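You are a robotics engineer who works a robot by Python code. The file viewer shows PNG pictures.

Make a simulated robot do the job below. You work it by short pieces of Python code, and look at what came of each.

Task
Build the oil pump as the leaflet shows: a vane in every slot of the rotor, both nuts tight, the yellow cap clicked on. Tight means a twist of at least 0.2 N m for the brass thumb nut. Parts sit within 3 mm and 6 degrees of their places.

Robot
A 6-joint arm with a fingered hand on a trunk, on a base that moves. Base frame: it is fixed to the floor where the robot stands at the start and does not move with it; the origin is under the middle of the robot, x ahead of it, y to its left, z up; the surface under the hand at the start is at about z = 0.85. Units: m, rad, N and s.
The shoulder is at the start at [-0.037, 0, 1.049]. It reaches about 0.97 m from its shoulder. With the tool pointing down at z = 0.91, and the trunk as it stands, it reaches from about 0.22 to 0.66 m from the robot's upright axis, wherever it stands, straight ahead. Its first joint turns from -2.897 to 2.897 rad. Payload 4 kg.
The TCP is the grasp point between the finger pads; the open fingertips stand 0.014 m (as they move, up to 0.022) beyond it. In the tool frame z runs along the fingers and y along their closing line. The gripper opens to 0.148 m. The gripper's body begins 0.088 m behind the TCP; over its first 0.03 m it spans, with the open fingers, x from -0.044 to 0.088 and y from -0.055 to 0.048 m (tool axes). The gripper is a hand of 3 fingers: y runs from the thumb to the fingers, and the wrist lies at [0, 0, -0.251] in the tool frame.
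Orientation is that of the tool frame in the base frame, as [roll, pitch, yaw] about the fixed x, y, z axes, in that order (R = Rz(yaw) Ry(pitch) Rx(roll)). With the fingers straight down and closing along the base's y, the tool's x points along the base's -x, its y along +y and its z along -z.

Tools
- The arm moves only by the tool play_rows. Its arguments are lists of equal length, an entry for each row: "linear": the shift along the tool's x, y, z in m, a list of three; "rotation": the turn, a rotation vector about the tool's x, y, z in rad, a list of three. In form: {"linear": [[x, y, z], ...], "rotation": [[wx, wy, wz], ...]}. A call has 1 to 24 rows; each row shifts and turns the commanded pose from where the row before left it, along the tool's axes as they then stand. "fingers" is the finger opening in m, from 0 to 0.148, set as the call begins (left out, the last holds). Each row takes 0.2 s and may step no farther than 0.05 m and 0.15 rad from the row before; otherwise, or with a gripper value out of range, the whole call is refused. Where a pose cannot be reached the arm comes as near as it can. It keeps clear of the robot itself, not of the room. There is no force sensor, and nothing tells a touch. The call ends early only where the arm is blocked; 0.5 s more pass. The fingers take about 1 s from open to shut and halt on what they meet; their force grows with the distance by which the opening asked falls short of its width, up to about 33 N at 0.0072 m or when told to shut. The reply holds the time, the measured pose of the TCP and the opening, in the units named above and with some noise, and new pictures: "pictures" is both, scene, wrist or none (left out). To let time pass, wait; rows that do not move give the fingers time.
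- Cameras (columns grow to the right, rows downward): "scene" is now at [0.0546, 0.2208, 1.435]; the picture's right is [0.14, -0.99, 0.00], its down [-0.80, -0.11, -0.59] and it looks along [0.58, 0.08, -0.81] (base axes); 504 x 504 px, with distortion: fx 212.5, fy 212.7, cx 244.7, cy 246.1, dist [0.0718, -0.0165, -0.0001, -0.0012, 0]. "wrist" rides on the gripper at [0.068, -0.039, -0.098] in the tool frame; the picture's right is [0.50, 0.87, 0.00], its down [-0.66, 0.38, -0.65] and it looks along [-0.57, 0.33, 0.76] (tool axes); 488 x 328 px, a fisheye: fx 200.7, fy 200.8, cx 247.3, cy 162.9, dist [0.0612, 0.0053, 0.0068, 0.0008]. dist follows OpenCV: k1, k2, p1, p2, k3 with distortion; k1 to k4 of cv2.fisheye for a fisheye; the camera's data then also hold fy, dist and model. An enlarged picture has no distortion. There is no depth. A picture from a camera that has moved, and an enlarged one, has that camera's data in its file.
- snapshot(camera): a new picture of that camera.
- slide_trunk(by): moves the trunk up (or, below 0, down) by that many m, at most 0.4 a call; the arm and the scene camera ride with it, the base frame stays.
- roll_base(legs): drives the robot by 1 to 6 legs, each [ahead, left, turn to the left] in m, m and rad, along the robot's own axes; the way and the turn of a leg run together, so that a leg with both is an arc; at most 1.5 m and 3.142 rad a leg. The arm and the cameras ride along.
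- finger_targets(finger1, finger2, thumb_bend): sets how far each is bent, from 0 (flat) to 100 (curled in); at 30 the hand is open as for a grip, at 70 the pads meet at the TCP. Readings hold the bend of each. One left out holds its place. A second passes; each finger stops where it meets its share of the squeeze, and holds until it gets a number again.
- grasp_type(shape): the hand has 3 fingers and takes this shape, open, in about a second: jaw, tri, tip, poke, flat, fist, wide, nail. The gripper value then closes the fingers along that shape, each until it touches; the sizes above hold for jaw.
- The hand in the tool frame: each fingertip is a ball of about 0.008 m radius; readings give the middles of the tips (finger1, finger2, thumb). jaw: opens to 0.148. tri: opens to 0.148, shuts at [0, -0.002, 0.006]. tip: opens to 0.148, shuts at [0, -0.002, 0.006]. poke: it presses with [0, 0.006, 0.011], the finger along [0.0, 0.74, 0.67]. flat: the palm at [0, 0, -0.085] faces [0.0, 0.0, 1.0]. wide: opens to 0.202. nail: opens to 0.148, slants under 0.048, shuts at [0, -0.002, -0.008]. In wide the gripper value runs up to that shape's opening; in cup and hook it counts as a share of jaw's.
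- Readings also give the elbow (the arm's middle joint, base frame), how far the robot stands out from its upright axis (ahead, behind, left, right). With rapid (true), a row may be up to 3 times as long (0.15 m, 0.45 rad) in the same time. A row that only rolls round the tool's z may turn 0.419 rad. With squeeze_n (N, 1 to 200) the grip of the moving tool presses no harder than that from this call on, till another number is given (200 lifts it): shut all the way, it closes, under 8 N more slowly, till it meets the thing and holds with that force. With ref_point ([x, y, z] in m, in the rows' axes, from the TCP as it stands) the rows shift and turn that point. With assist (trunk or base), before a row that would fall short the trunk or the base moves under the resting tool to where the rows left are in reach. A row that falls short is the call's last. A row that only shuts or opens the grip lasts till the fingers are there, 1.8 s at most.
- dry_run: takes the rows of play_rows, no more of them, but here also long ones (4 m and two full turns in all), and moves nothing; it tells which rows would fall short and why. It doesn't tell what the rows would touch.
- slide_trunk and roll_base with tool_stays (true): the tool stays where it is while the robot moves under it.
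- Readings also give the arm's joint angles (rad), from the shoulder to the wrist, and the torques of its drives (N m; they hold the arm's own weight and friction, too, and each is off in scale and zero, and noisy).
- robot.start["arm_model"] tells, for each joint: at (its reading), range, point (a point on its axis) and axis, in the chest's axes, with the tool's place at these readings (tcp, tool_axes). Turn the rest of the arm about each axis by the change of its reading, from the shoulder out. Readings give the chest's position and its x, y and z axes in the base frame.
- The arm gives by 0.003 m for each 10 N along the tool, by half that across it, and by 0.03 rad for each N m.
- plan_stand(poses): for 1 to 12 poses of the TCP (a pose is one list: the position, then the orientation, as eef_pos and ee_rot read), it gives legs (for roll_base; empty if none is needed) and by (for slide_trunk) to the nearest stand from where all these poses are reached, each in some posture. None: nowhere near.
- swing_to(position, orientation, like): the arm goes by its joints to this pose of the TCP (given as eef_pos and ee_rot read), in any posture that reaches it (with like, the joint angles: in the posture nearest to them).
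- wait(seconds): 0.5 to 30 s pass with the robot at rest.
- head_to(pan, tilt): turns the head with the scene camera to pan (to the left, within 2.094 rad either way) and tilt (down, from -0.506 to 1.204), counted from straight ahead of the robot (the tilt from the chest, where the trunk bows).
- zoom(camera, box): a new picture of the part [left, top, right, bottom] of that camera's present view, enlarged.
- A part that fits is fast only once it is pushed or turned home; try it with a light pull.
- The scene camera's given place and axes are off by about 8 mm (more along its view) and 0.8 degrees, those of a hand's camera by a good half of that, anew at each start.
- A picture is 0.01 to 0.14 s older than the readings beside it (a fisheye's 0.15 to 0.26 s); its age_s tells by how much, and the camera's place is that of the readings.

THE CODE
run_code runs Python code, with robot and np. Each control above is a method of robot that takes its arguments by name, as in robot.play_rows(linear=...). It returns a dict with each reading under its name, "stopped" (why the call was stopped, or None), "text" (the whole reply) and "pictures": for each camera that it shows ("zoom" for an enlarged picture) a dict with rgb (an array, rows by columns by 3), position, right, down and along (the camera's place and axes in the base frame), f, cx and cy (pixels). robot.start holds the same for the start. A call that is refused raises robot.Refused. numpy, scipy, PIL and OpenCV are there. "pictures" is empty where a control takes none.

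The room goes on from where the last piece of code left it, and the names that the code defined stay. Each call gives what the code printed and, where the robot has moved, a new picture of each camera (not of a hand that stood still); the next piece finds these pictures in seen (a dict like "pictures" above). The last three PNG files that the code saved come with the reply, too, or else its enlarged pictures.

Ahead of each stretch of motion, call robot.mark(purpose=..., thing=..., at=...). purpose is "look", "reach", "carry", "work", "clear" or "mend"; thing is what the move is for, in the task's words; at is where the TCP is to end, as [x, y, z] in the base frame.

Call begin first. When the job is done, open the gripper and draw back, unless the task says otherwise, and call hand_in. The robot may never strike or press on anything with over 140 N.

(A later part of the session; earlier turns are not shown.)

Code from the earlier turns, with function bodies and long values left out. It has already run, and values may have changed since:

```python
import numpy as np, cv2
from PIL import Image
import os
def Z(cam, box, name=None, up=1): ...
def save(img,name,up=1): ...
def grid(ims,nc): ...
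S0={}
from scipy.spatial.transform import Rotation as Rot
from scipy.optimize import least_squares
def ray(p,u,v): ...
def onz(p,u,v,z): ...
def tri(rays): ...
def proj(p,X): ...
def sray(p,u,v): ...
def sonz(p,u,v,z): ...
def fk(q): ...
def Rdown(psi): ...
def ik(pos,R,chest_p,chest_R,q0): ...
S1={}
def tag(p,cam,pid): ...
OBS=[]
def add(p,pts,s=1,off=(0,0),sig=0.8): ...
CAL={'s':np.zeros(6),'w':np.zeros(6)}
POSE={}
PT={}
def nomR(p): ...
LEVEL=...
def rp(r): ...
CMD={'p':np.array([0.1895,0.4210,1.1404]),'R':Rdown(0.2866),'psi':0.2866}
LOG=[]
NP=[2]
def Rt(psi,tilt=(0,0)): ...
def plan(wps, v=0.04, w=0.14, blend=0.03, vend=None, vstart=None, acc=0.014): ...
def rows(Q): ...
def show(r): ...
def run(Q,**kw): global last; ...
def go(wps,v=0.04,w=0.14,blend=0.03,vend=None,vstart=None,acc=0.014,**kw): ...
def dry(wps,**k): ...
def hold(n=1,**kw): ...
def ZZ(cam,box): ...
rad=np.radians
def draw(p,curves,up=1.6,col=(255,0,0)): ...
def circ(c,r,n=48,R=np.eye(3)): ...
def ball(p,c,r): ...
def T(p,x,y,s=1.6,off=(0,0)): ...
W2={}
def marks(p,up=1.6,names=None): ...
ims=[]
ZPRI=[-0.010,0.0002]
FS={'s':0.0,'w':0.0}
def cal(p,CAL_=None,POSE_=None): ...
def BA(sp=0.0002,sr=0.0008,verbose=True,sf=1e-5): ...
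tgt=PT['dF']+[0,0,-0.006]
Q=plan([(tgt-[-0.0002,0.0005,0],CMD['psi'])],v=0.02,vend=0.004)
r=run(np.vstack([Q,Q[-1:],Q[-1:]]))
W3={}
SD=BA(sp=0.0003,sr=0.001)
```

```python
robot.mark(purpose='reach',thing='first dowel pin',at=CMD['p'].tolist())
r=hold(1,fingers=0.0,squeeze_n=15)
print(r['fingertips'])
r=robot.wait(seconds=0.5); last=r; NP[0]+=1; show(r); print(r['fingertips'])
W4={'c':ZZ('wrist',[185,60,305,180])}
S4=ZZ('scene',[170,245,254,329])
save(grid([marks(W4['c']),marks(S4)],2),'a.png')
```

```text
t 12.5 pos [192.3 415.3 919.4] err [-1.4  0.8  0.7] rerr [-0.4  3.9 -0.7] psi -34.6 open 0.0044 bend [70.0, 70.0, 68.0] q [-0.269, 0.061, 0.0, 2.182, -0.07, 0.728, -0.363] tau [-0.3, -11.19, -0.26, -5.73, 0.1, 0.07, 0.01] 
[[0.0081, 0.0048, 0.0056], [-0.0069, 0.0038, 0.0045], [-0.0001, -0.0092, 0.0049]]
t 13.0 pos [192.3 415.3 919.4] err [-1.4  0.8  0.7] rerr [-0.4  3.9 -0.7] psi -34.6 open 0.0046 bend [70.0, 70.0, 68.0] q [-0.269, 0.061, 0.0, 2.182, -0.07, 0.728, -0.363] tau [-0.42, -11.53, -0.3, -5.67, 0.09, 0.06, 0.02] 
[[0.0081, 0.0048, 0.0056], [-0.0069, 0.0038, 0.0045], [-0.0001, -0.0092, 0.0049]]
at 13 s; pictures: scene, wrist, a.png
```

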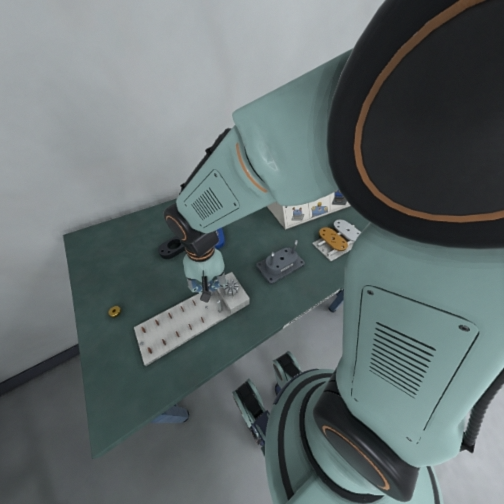

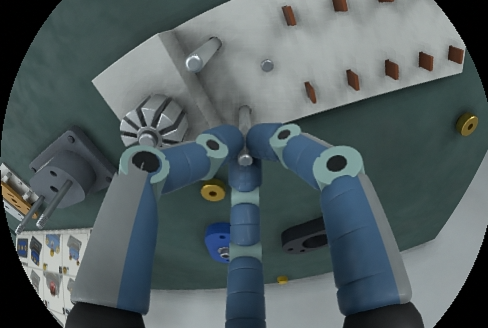

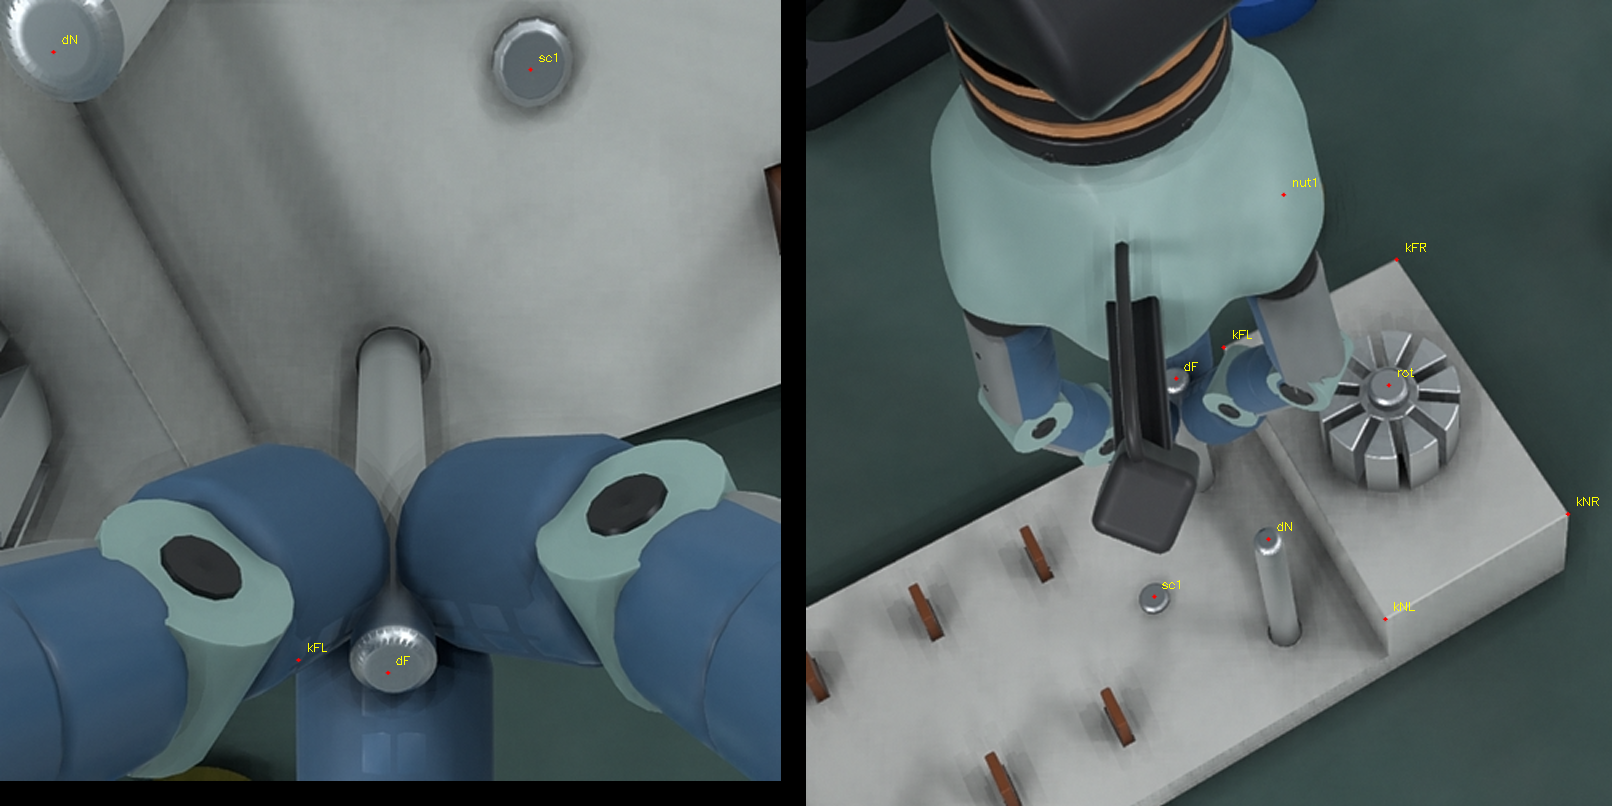

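```python
def goS(wps,settle=2,**kw):
    pk={k:kw.pop(k) for k in ('v','w','blend','vend','vstart','acc') if k in kw}
    Q=plan(wps,**pk); return run(np.vstack([Q]+[Q[-1:]]*settle),**kw)
psi=CMD['psi']; p0=CMD['p'].copy(); h=PT['hL']
tgt=np.r_[h[:2],0.972]
robot.mark(purpose='carry',thing='first dowel pin',at=[h[0],h[1],0.925])
r=goS([(np.r_[p0[:2],1.025],psi),(np.r_[h[:2],1.025],psi),(tgt,psi)],vstart=0.005,blend=[0.05,0.035])
print(r['fingertips'])
W5={'c':ZZ('wrist',[185,30,305,150]),'all':ZZ('wrist',[130,0,370,200])}
S5=ZZ('scene',[235,205,319,289])
save(grid([marks(W5['c']),marks(W5['all']),marks(S5)],2),'a.png')
```

```text
t 15.8 pos [219.4 202.2 973.1] err [-0.7 -0.1  1.1] rerr [-0.4  3.9 -0.7] psi -34.6 open 0.0049 bend [70.0, 70.0, 68.0] q [0.375, -0.089, 0.0, 2.196, 0.086, 0.871, -1.105] tau [0.63, -8.61, -0.24, -6.62, 0.05, -0.01, 0.03] 
[[0.0082, 0.0042, 0.0067], [-0.0069, 0.0038, 0.0045], [-0.0001, -0.0092, 0.0049]]
at 16 s; pictures: scene, wrist, a.png
```

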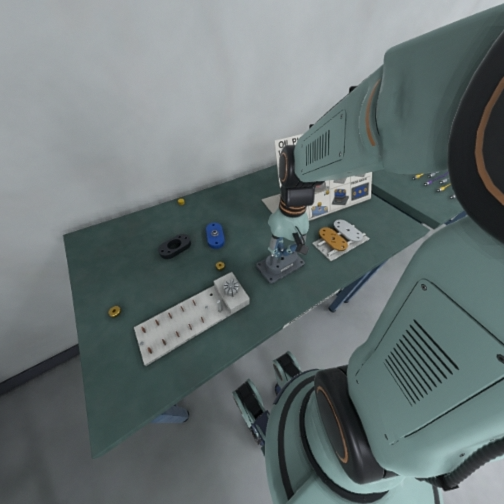

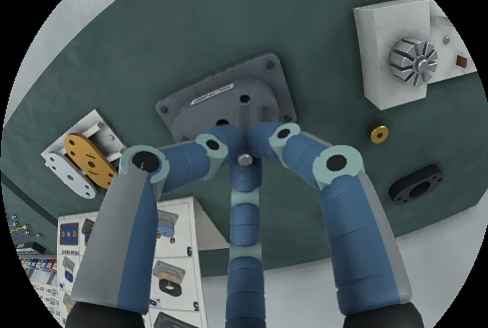

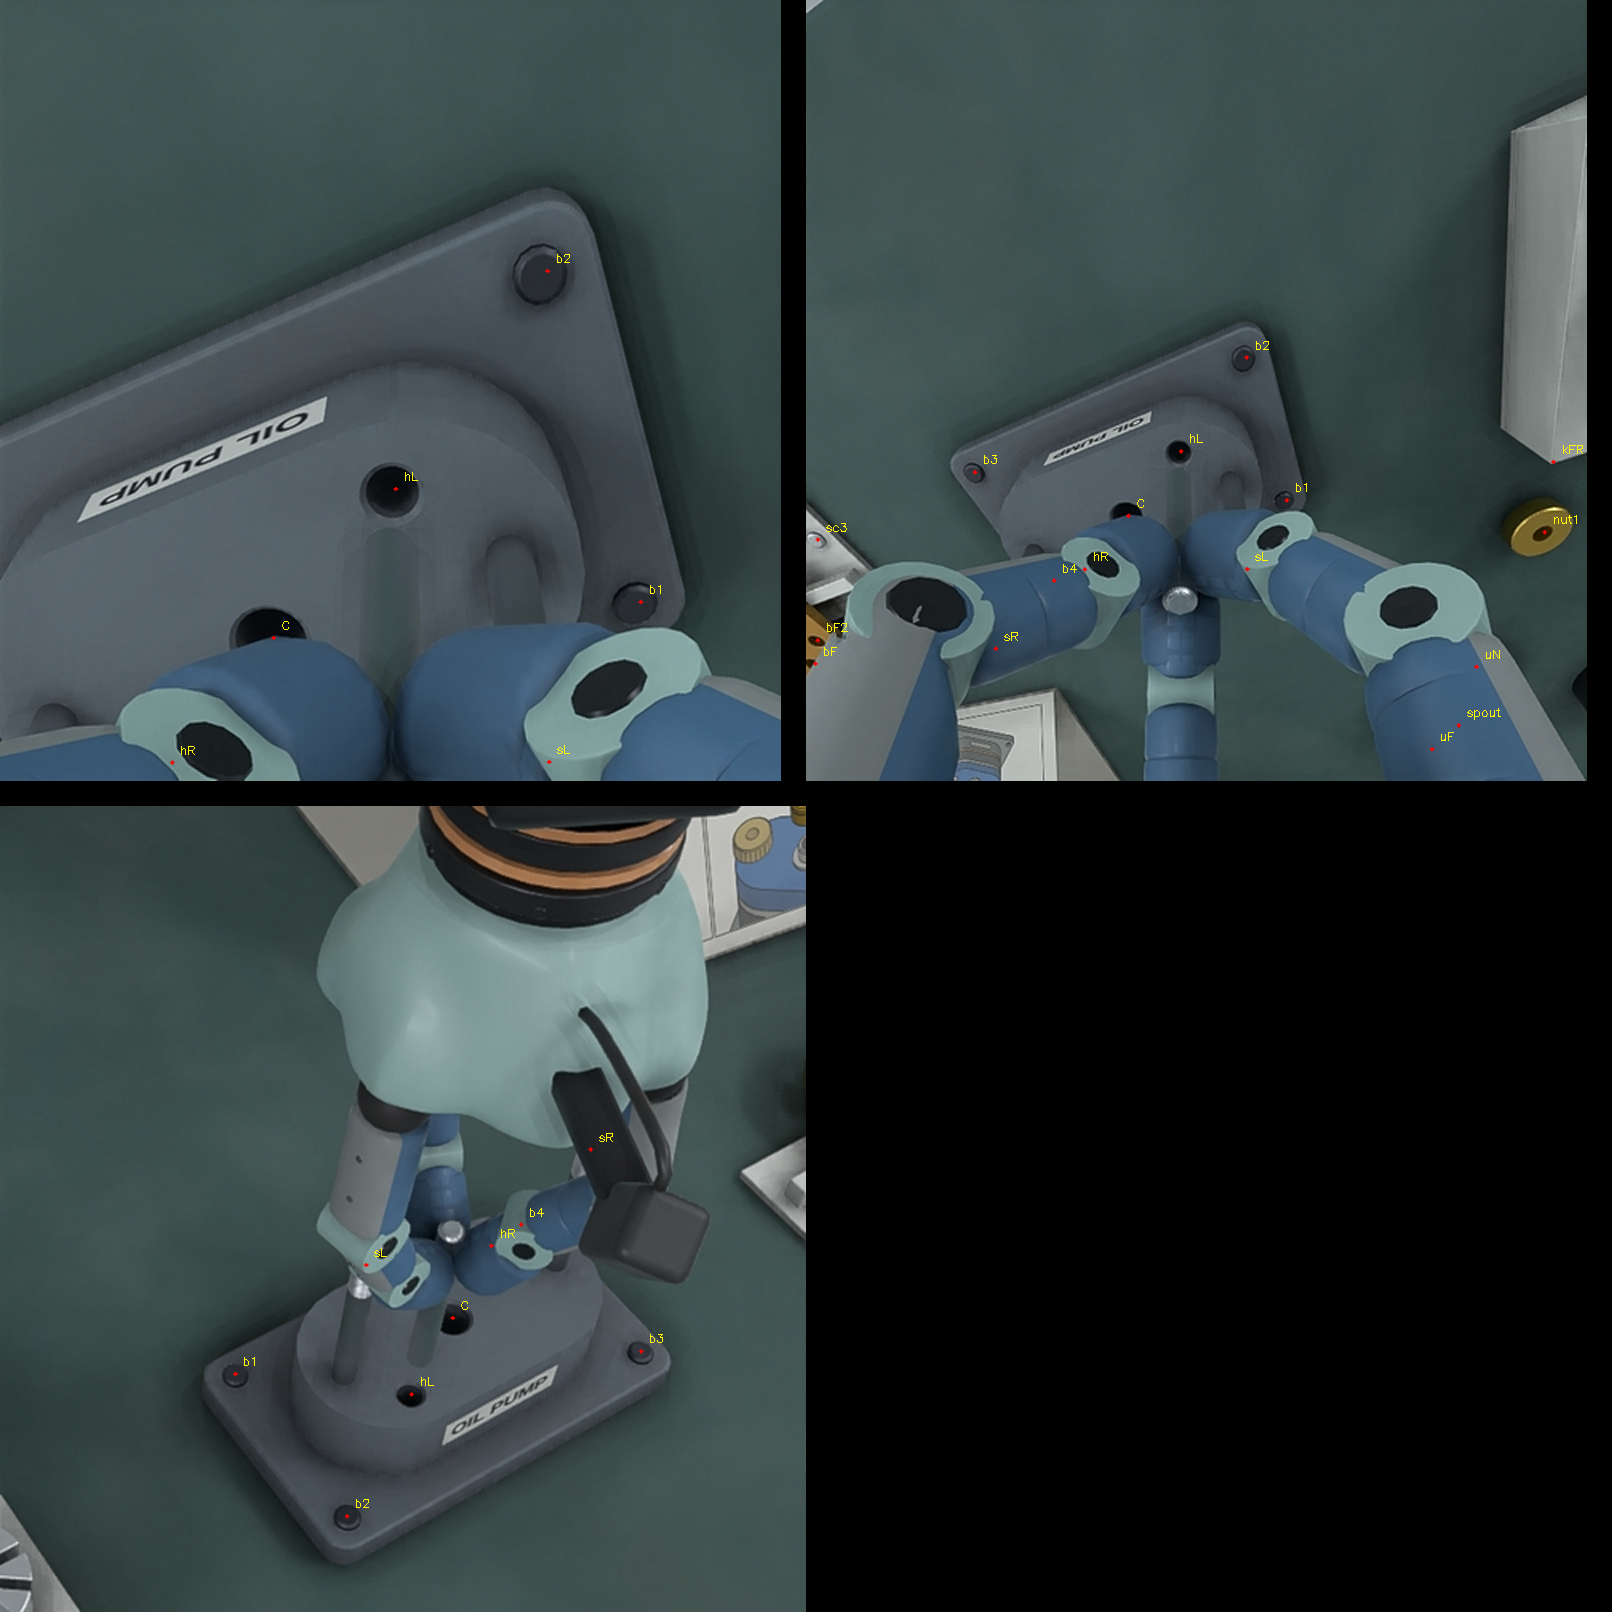

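```python
def crop(p,c,half,out=640,curves=[],gain=True,col=(255,0,0),lo=1,hi=99,pts=[]):
    # crop round world point c (or pixel), half in px of the source
    cc=cal(p); u,v=(proj(cc,c)[0] if len(c)==3 else c); s=out/(2*half)
    M=np.array([[s,0,out/2-s*u],[0,s,out/2-s*v]])
    im=cv2.warpAffine(p['rgb'],M,(out,out),flags=cv2.INTER_CUBIC).astype(float)
    if gain:
        a,b=np.percentile(im.mean(2),[lo,hi]); im=(im-a)/(b-a+1e-6)*255
    im=np.ascontiguousarray(np.clip(im,0,255).astype(np.uint8))
    for cu in curves:
        uv=proj(cc,cu)@M[:,:2].T+M[:,2]
        for q in uv: cv2.circle(im,(int(q[0]*16),int(q[1]*16)),14,col,-1,cv2.LINE_AA,4)
    for q in pts:
        q=np.array(q)@M[:,:2].T+M[:,2]; cv2.circle(im,(int(q[0]*16),int(q[1]*16)),14,(0,255,0),-1,cv2.LINE_AA,4)
    return im,M
from scipy.ndimage import map_coordinates,gaussian_filter
def prep(p,sig=0.8):
    if 'g' not in p: p['g']=[gaussian_filter(p['rgb'][...,k].astype(float),sig) for k in range(3)]
    return p['g']
def edge1d(p,uv,nrm,rng,pol=0,wts=None):
    g=prep(p); t=np.arange(-rng-1,rng+1.01,0.25)
    xy=uv[:,None,:]+t[None,:,None]*nrm[:,None,:]
    tn=np.stack([-nrm[:,1],nrm[:,0]],1)
    pr=np.stack([np.mean([map_coordinates(c,[xy[...,1]+k*tn[:,None,1],xy[...,0]+k*tn[:,None,0]],order=1,mode='nearest') for k in(-1,0,1)],0) for c in g],-1)
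    d=(pr[:,4:]-pr[:,:-4]); tt=t[2:-2]
    if wts is not None: m=d@np.array(wts); m=m*pol if pol else np.abs(m)
    elif pol: m=pol*d.mean(-1)
    else: m=np.linalg.norm(d,axis=-1)/1.73
    k=np.clip(m.argmax(1),1,len(tt)-2); i=np.arange(len(k)); a,b,c=m[i,k-1],m[i,k],m[i,k+1]
    off=tt[k]+0.25*np.clip(0.5*(a-c)/np.minimum(a-2*b+c,-1e-6),-1,1)
    H,W=g[0].shape; ok=(uv[:,0]>2)&(uv[:,0]<W-3)&(uv[:,1]>2)&(uv[:,1]<H-3)&(np.abs(off)<rng)
    return off,b*ok
def normals(uv):
    t=np.gradient(uv,axis=0); t/=np.linalg.norm(t,axis=1,keepdims=True)+1e-12
    return np.stack([t[:,1],-t[:,0]],1)
def fit(model,x0,prior=None,rngs=(6,3,2),thr=1.5,fs=0.4,verbose=True):
    # model(x) -> list of (view or (view,cam), points3d, polarity); polarity>0: brighter to the normal's side
    x=np.array(x0,float); x00=x.copy()
    def pj(it): return proj(it[3] if len(it)>3 else cal(it[0]),it[1])
    for rng in rngs:
        E=[]
        for it in model(x):
            uv=pj(it); n=normals(uv); off,st=edge1d(it[0],uv,n,rng,it[2]); E.append((uv+off[:,None]*n,n,st>thr))
        def f(x):
            r=[((pj(it)-e)*n).sum(1)[ok] for it,(e,n,ok) in zip(model(x),E)]
            return np.concatenate(r)
        def ff(x):
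            r=f(x)/fs; r=np.sign(r)*np.sqrt(np.log1p(r*r))
            return np.r_[r,(x-x00)/np.array(prior)] if prior is not None else r
        s=least_squares(ff,x,x_scale=1e-3,diff_step=None); x=s.x
    r=f(x); sd=np.sqrt(np.diag(np.linalg.pinv(s.jac.T@s.jac)))
    if verbose: print('n',len(r),'inl',round((np.abs(r)<0.6).mean(),2),'med',round(np.median(np.abs(r)),2),'x',(x*1e3).round(2),'sd',(sd*1e3).round(2))
    return x,E
def sil(p,a,b,r,t0=0,t1=1,n=20,cam=None):
    o=(cam or cal(p))['position']; ax=(b-a)/np.linalg.norm(b-a); P=a+(b-a)*np.linspace(t0,t1,n)[:,None]
    d=(o-a)-ax*((o-a)@ax); D=np.linalg.norm(d); d/=D; s=np.cross(ax,d); c=r/D
    return [P+r*(c*d+sg*np.sqrt(1-c*c)*s) for sg in(1,-1)]
def arc(c,r,a0,a1,n=20):
    t=np.radians(np.linspace(a0,a1,n)); return np.array(c)+r*np.stack([np.cos(t),np.sin(t),0*t],1)
def azi(p,c):
    d=cal(p)['position']-c; return np.degrees(np.arctan2(d[1],d[0]))
h=PT['hL']; a=h+[0,0,0.018]; b=h+[0,0,0.088]
ims=[]
for v,hf in((W5['c'],90),(S5,50)):
    ims.append(crop(v,h+[0,0,0.02],hf,curves=sil(v,a,b,0.004,0,0.6,8)+[circ(h,0.0052,16)],hi=90)[0])
save(grid(ims,2),'a.png')
```

```text
at 16 s; pictures: a.png
```

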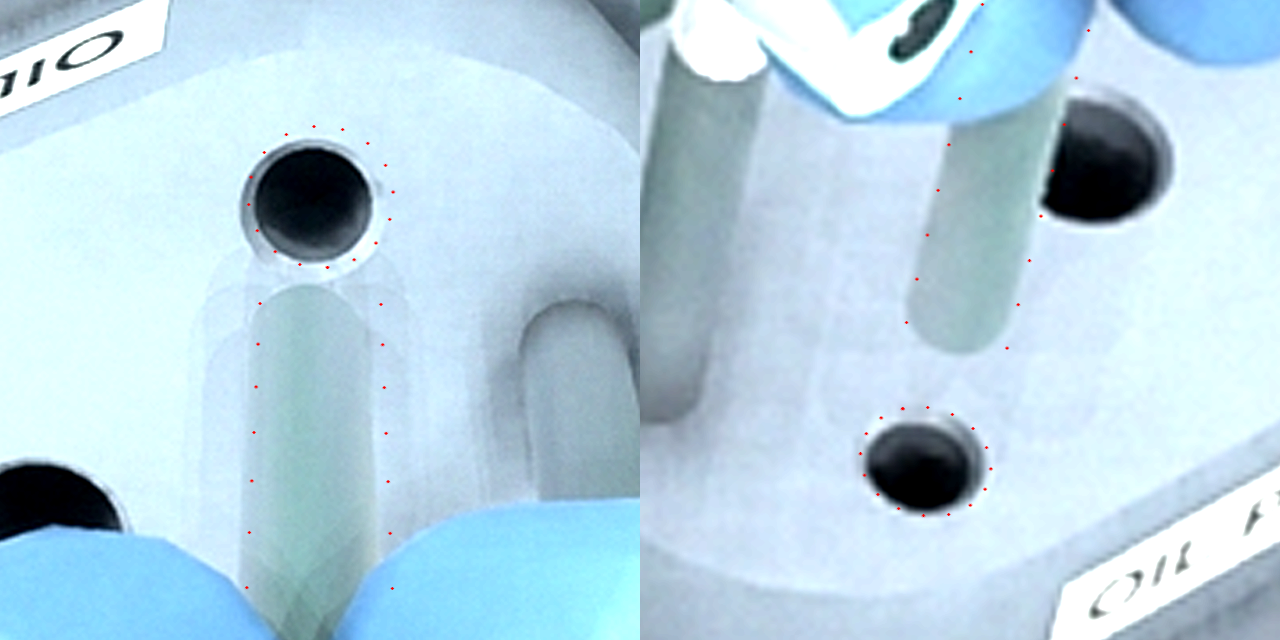

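```python
p0=CMD['p'].copy()
r=goS([(np.r_[p0[:2],0.932],psi)],v=0.008,vend=0.004)
W6={'c':ZZ('wrist',[185,60,305,180])}
S6=ZZ('scene',[235,205,319,289])
save(grid([marks(W6['c']),marks(S6)],2),'a.png')
```

```text
t 17.5 pos [218.9 202.6 932.4] err [-1.2  0.3  0.4] rerr [-0.4  3.9 -0.7] psi -34.6 open 0.0048 bend [70.0, 70.0, 68.0] q [0.367, -0.016, 0.0, 2.25, 0.094, 0.744, -1.112] tau [0.8, -9.84, -0.16, -5.52, 0.1, 0.01, 0.0]
at 18 s; pictures: scene, wrist, a.png
```

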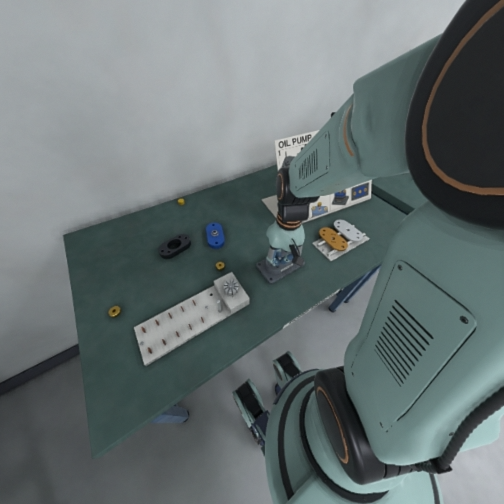

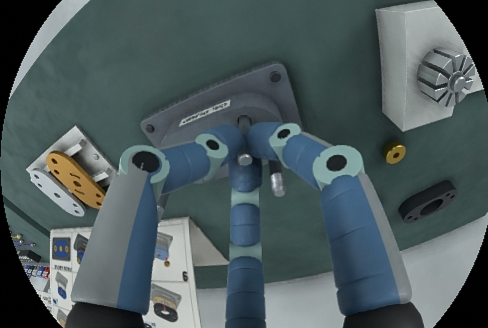

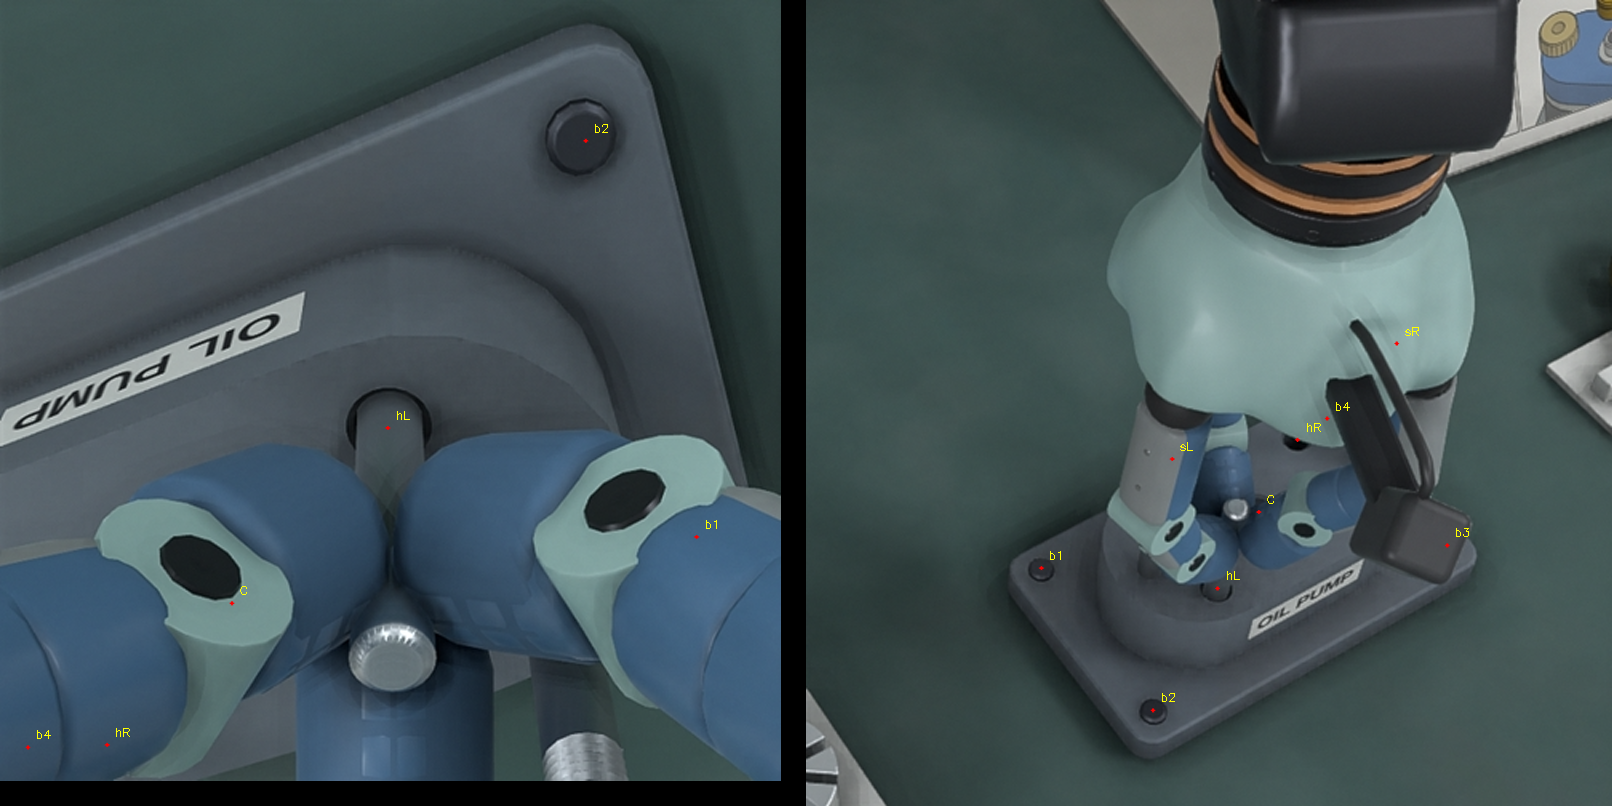

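```python
robot.mark(purpose='work',thing='first dowel pin',at=[p0[0],p0[1],0.923])
r=goS([(np.r_[p0[:2],0.923],psi)],v=0.003,vend=0.002)
W6={'c':ZZ('wrist',[185,60,305,180])}
S6=ZZ('scene',[235,205,319,289])
save(grid([marks(W6['c']),marks(S6)],2),'a.png')
```

```text
t 18.8 pos [219.6 202.1 924.8] err [-0.5 -0.2  1.8] rerr [ 0.1  1.2 -0.7] psi -34.6 open 0.005 bend [70.0, 70.0, 68.0] q [0.365, 0.0, 0.0, 2.257, 0.096, 0.721, -1.114] tau [0.48, -7.25, -0.29, -3.35, 0.1, 0.0, 0.0]
at 19 s; pictures: scene, wrist, a.png
```

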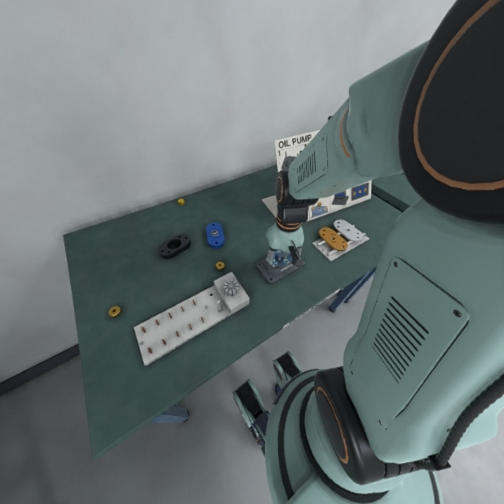

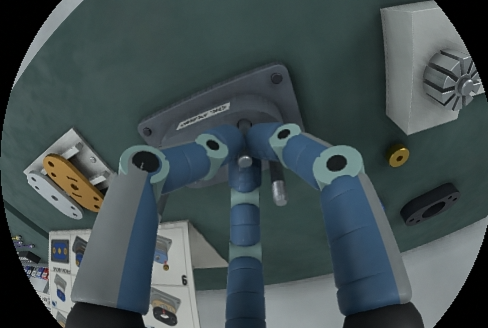

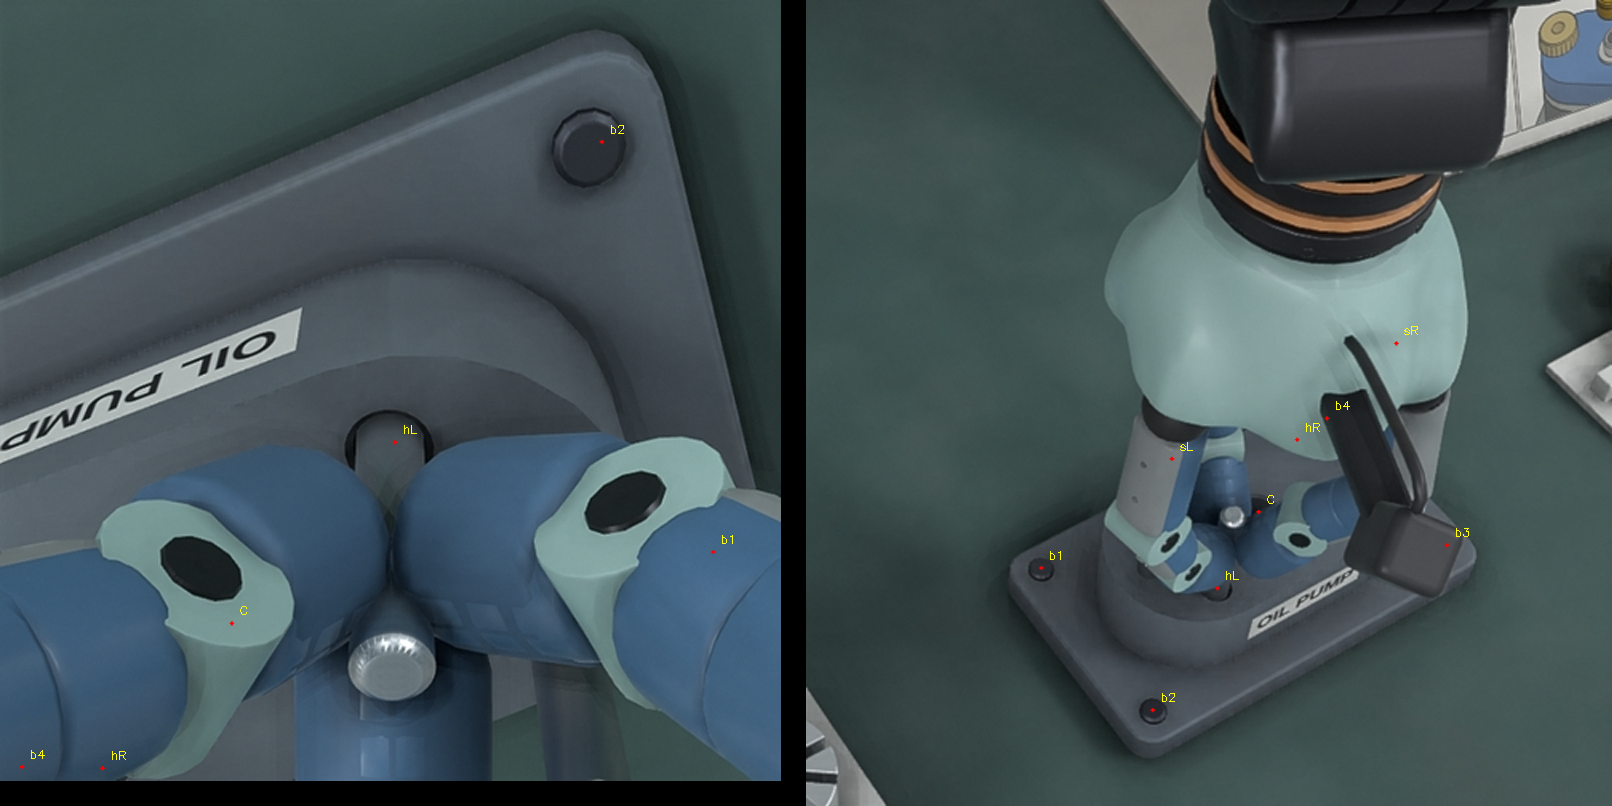

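```python
r=goS([(np.r_[p0[:2],0.920],psi)],v=0.002,vend=0.002)
W7={'c':ZZ('wrist',[185,60,305,180])}
S7=ZZ('scene',[235,205,319,289])
c0=((1232-806+.5)/1.6-.5,(516.5)/1.6-.5)
save(grid([crop(S6,c0,40,400,gain=False)[0],crop(S7,c0,40,400,gain=False)[0],crop(W6['c'],(245,350),130,400,gain=False)[0],crop(W7['c'],(245,350),130,400,gain=False)[0]],4),'a.png')
```

```text
t 19.7 pos [220.5 202.1 925.5] err [ 0.4 -0.2  5.5] rerr [-0.6 -2.   0.3] psi -34.6 open 0.0054 bend [70.0, 70.0, 68.0] q [0.365, 0.002, 0.0, 2.255, 0.096, 0.719, -1.114] tau [0.38, -5.78, -0.12, -2.19, 0.11, -0.01, 0.03]
at 20 s; pictures: scene, wrist, a.png
```

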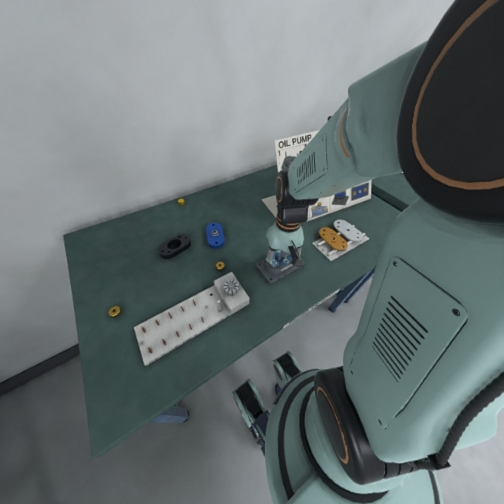

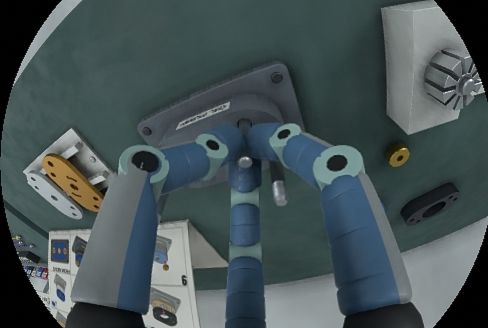

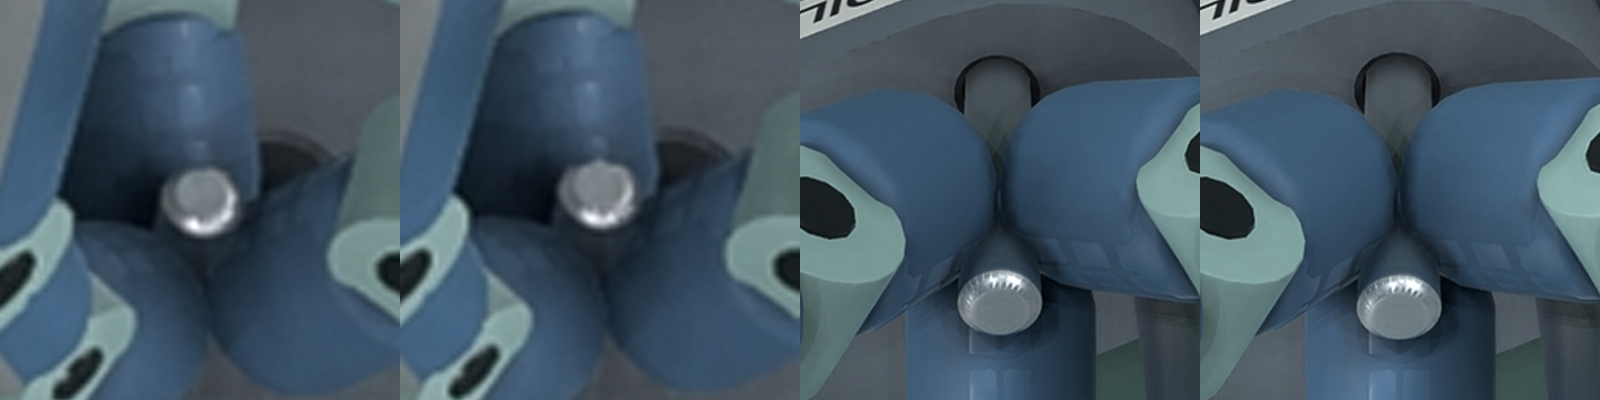

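```python
robot.mark(purpose='clear',thing='first dowel pin',at=[p0[0],p0[1],0.926])
goS([(np.r_[p0[:2],0.9255],psi)],settle=0,v=0.006,vend=0.006)
r=hold(1,fingers=0.024); print(r['fingertips'])
d=PT['dN']; psi2=rad(-93); print(d)
robot.mark(purpose='reach',thing='second dowel pin',at=[d[0],d[1],0.919])
r=goS([(np.r_[p0[:2],0.995],psi),(np.r_[d[:2],0.995],psi2),(np.r_[d[:2],0.955],psi2)],blend=[0.03,0.035],vstart=0.008)
print(r['fingertips'])
W8={}
for n,bx in dict(c=[185,20,305,140],all=[60,0,440,250]).items(): W8[n]=ZZ('wrist',bx)
S8=ZZ('scene',[240,220,324,304])
save(grid([marks(W8['c']),marks(W8['all']),marks(S8)],2),'a.png')
```

```text
t 20.2 pos [219.7 202.5 926.3] err [-0.4  0.2  0.8] rerr [-0.2  2.6 -0.7] psi -34.6 open 0.0054 bend [70.0, 70.0, 68.0] q [0.365, -0.003, 0.0, 2.255, 0.096, 0.724, -1.112] tau [0.66, -9.36, -0.36, -5.3, 0.1, 0.03, 0.04] 
t 21.2 pos [219.5 202.5 926. ] err [-0.6  0.2  0.5] rerr [-0.2  2.6 -0.7] psi -34.6 open 0.0264 bend [64.0, 64.0, 63.0] q [0.365, -0.002, 0.0, 2.257, 0.096, 0.724, -1.112] tau [0.72, -10.14, -0.23, -5.57, 0.08, 0.06, 0.01] 
[[0.0168, 0.01, 0.006], [-0.0163, 0.0098, 0.0051], [-0.0002, -0.0196, 0.0048]]
[0.1399 0.3995 0.9241]
t 24.2 pos [140.6 399.8 955.2] err [0.7 0.3 0.2] rerr [-1.9  2.7  1.6] psi -93.0 open 0.0268 bend [63.0, 64.0, 63.0] q [-0.321, -0.124, 0.0, 2.302, -0.08, 0.798, 0.712] tau [0.28, -8.49, -0.14, -5.7, 0.23, -0.01, -0.02] 
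[[0.0188, 0.0099, 0.0055], [-0.0181, 0.0105, 0.0052], [-0.0002, -0.0196, 0.0048]]
at 24 s; pictures: scene, wrist, a.png
```

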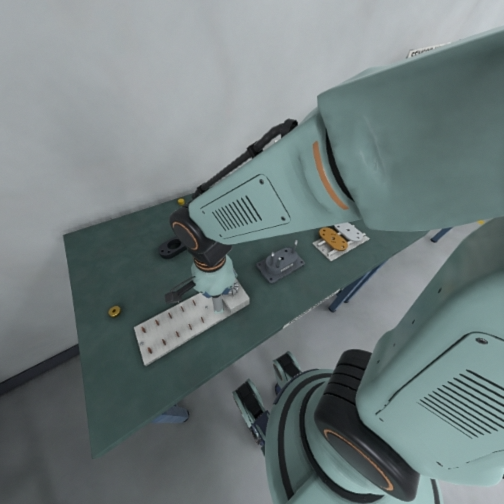

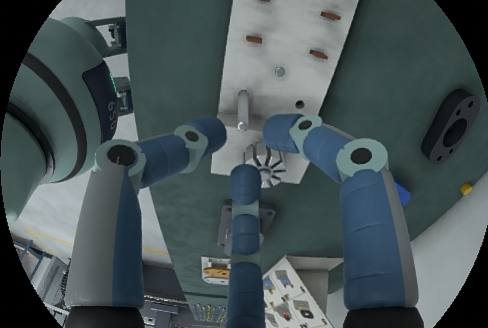

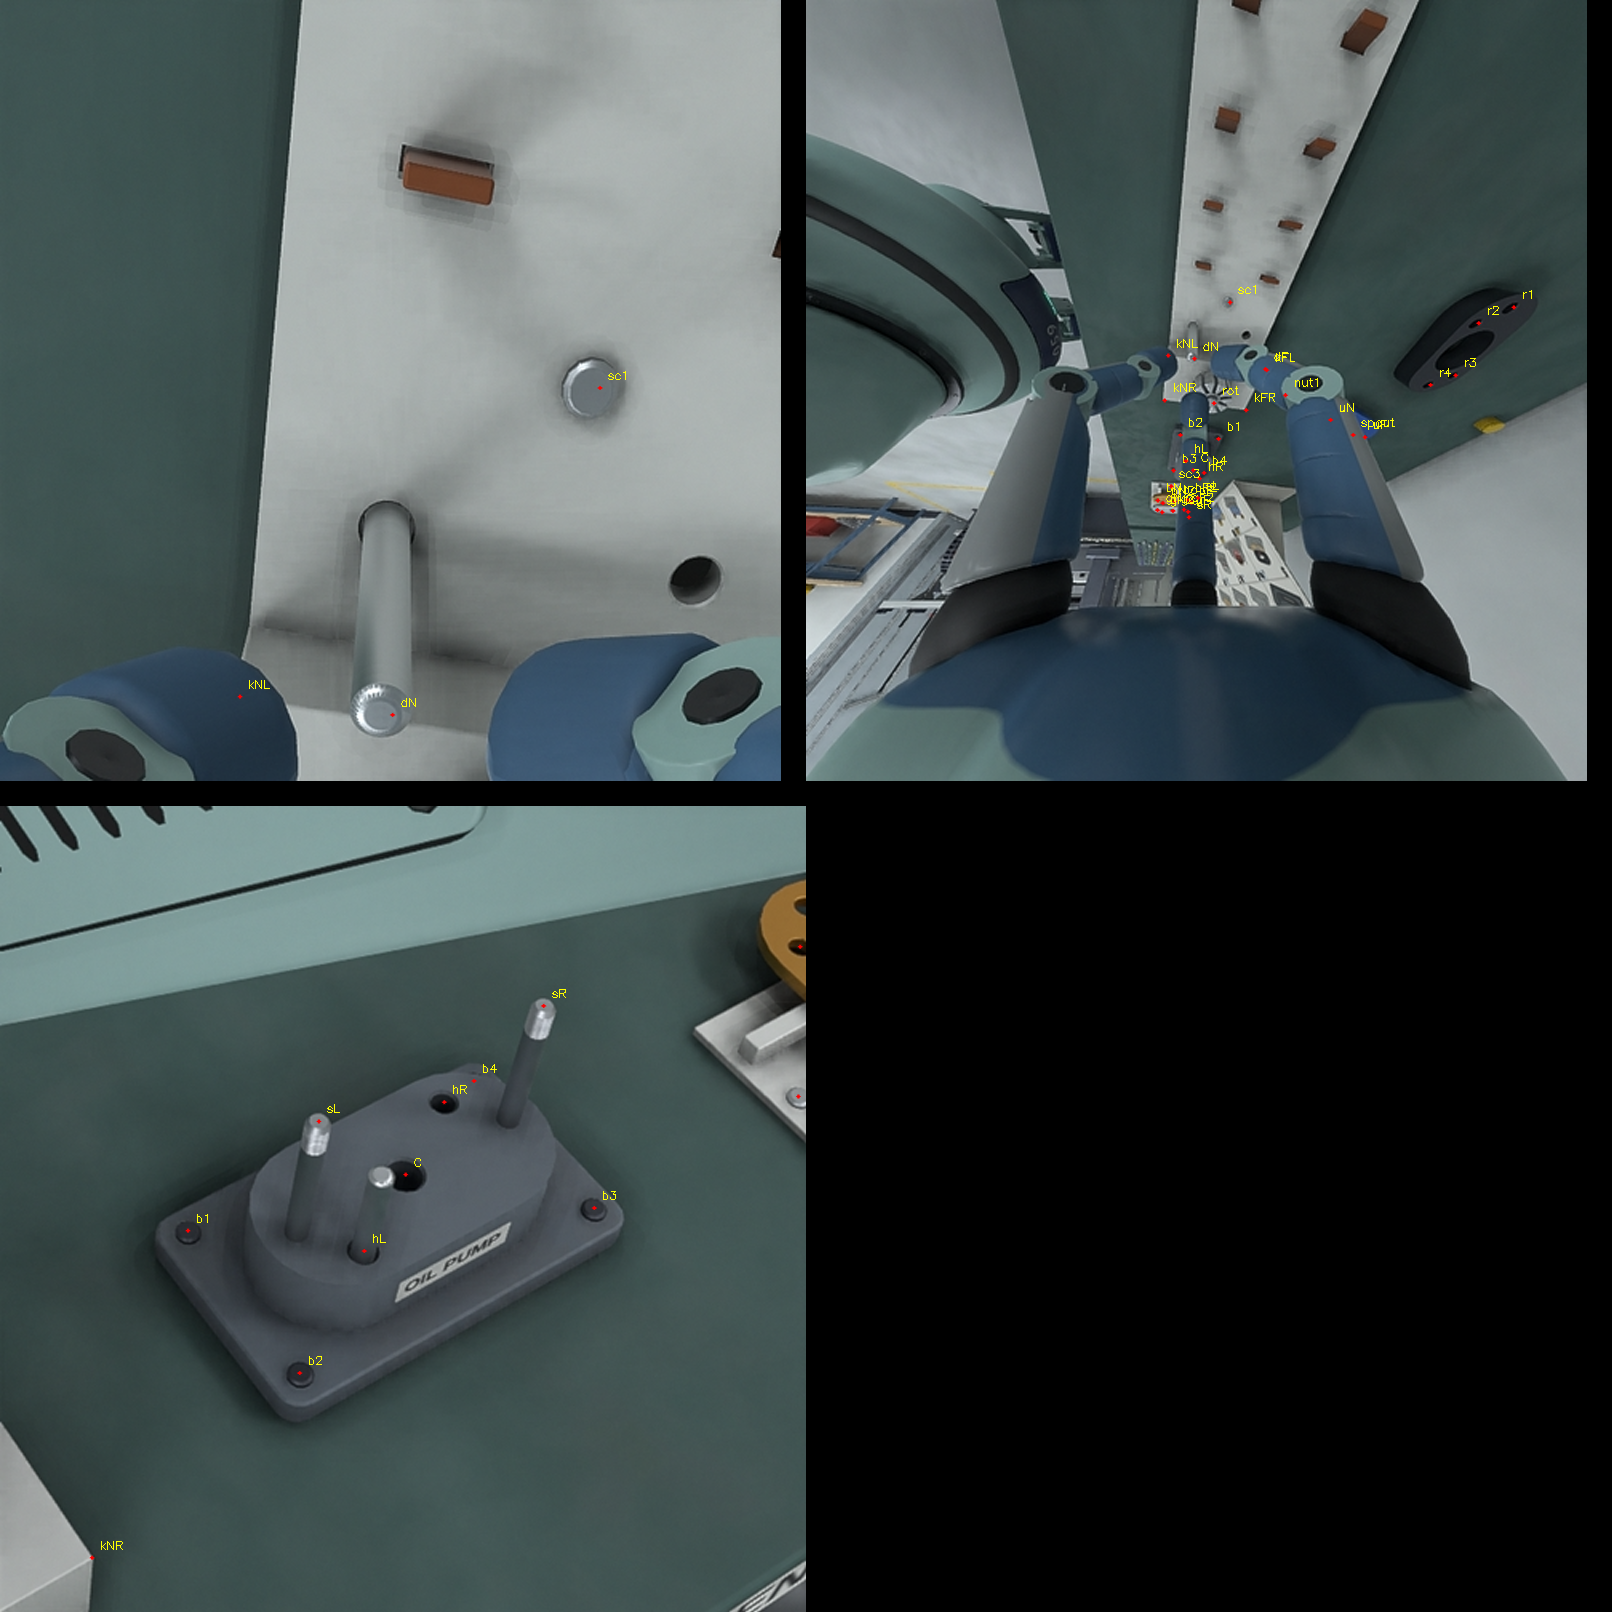

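```python
MP=np.array([0.0679,-0.0390,-0.0980]); a_=np.array([-0.5660,0.3268,0.7569]); r_=np.array([0.5,0.8660,0]); MR=np.stack([r_,np.cross(a_,r_),a_],1); U,_,V=np.linalg.svd(MR); MR=U@V
def fuse(p,cmd,rr):
    # average of three independent estimates of the hand camera's nominal place
    if 'raw' not in p: p['raw']=(p['position'].copy(),nomR(p))
    pe,Re=rp(rr); P=[p['raw'][0],pe+Re@MP,cmd['p']+BIAS+cmd['R']@MP]; Rs=[p['raw'][1],Re@MR,cmd['R']@MR]
    p['position']=np.mean(P,0); p['R0']=Rot.from_matrix(np.array(Rs)).mean().as_matrix()
    p['tp']=p['position']-p['R0']@MR.T@MP; p['tR']=p['R0']@MR.T
    return p
BIAS=np.array([-0.0004,0.0003,0.0005])
def ZZ(cam,box,free=True):
    p=tag(Z(cam,box),cam[0],cam[0].upper()+str(NP[0]))
    if cam=='wrist':
        c=dict(CMD)
        if not free: c['p']=np.array(last['eef_pos'])-BIAS
        fuse(p,c,last)
    else: p['pid']='S1' if np.linalg.norm(p['position']-S1['base']['position'])<0.002 else p['pid']
    if p['pid']=='S1':
        p['position']=S1['base']['position'];p['R0']=nomR(S1['base'])
    return p
for D_,i in ((W2,0),(W3,1),(W5,3),(W8,len(LOG)-1)):
    for p in D_.values(): fuse(p,*LOG[i])
    print(LOG[i][0]['p'],p['tp'],(p['position']-p['raw'][0])*1e3)
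add(W8['c'],dict(dN=(379,715),sc1=(591,389)),1.6,(0,0),1.0)
add(W8['all'],dict(r1=(1511,307),r2=(1475,323),r4=(1429,385)),1.6,(806,0),1.0)
add(W5['c'],dict(hL=(390,490),b2=(540,274),b1=(635,602)),1.6,(0,0),1.0)
add(W5['all'],dict(b3=(973,474),nut1=(1542,533)),1.6,(806,0),1.0)
SD=BA(sp=0.0003,sr=0.001)
for n in ['dN','dF','hL','hR','C','rot']: print(n,(PT[n]*1e3).round(1))
```

```text
[0.192  0.4154 0.995 ] [0.1919 0.4159 0.9955] [-0.6639  0.0606 -0.1744]
[0.1937 0.4145 0.9187] [0.1929 0.4153 0.9191] [-0.016  -0.5101  0.4127]
[0.2201 0.2023 0.972 ] [0.2198 0.2022 0.973 ] [-0.393   0.3283 -0.2987]
[0.1399 0.3995 0.955 ] [0.1401 0.3997 0.955 ] [-0.2949  0.2048  0.6216]
rms 0.501 cost 45.8 worst [('W1', 'dN', [1.2, -2.3]), ('W6', 'dN', [0.6, 2.0]), ('W5', 'sc1', [-0.8, 1.8]), ('S0', 'sL', [1.7, -0.4]), ('W1', 'sc1', [0.3, 1.6])]
s [ 3.65 12.44 -8.66  1.61 -2.6   0.27] [1.87 2.02 1.89 1.18 1.13 0.82]
w [ 0.91  0.34  8.47  2.04 -1.02 12.34] [1.5  1.66 1.64 0.39 0.36 0.33] F [-0. -0.] [0. 0.]
S0 [-0.47 -0.17 -0.36  0.36 -0.44  0.5 ]
S1 [ 0.14  0.11  0.04 -0.03  0.04 -0.04]
W0 [-0.49 -0.65 -0.37 -0.27  0.17  0.23]
W1 [-0.58  0.12  0.74  0.18  0.01  0.01]
W15 [ 0.21 -0.23  0.06  0.1  -0.15  0.07]
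W5 [-0.32  0.21 -0.37 -0.25 -0.12 -0.38]
W6 [ 0.87 -0.21 -0.49 -0.12  0.2   0.37]
W9 [-0.05  0.28  0.28  0.13  0.05 -0.09]
dN [139.1 399.9 924.3]
dF [192.8 415.9 924.3]
hL [219.5 202.6 890.6]
hR [269.1 155.  890.6]
C [244.3 178.7 890.6]
rot [180.9 358.  914.4]
at 24 s; pictures: none, as the robot has not moved
```

```python
d=PT['dN']-BIAS
goS([(np.r_[d[:2],0.9187],psi2)],v=0.015,vend=0.004,settle=1)
W9=ZZ('wrist',[185,60,305,180])
r=hold(1,fingers=0.0,squeeze_n=15); print(r['fingertips'])
h=PT['hR']-BIAS
robot.mark(purpose='carry',thing='second dowel pin',at=[h[0],h[1],0.925])
r=goS([(np.r_[d[:2],1.03],psi2),(np.r_[h[:2],1.03],psi2),(np.r_[h[:2],0.966],psi2)],vstart=0.005,blend=[0.05,0.035])
W10={'c':ZZ('wrist',[185,30,305,150]),'l':ZZ('wrist',[150,0,340,120])}
S10=ZZ('scene',[245,195,329,279])
h=PT['hR']; a=h+[0,0,0.013]; b=h+[0,0,0.081]
ims=[marks(W9,1.31)]
for v,hf in((W10['c'],90),(S10,50)):
    ims.append(crop(v,h+[0,0,0.015],hf,curves=sil(v,a,b,0.004,0,0.6,8)+[circ(h,0.0052,16)],hi=90)[0])
ims.append(marks(W10['l'],1.31))
save(grid(ims,2),'a.png')
```

```text
t 25.2 pos [139.6 401.7 919.9] err [0.1 2.1 1.2] rerr [-1.9  2.7  1.6] psi -93.0 open 0.0268 bend [63.0, 64.0, 63.0] q [-0.319, -0.052, 0.0, 2.346, -0.091, 0.681, 0.724] tau [-0.23, -9.31, -0.22, -5.12, 0.19, 0.06, -0.03] 
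t 27.0 pos [139.4 401.6 919.4] err [-0.1  2.   0.7] rerr [-1.9  2.7  1.6] psi -93.0 open 0.0046 bend [70.0, 69.0, 69.0] q [-0.319, -0.051, 0.0, 2.346, -0.091, 0.679, 0.724] tau [-0.28, -9.24, -0.19, -5.53, 0.13, 0.01, 0.02] 
[[0.0083, 0.0034, 0.0049], [-0.0087, 0.0042, 0.005], [0.0001, -0.0081, 0.0046]]
t 30.1 pos [269.7 154.9 965.7] err [ 0.2  0.2 -0.3] rerr [0.1 2.6 1.6] psi -93.0 open 0.0044 bend [70.0, 69.0, 69.0] q [0.487, 0.059, 0.0, 2.033, 0.106, 0.895, -0.208] tau [0.63, -12.12, -0.3, -6.08, 0.07, -0.03, 0.04]
at 30 s; pictures: scene, wrist, a.png
```

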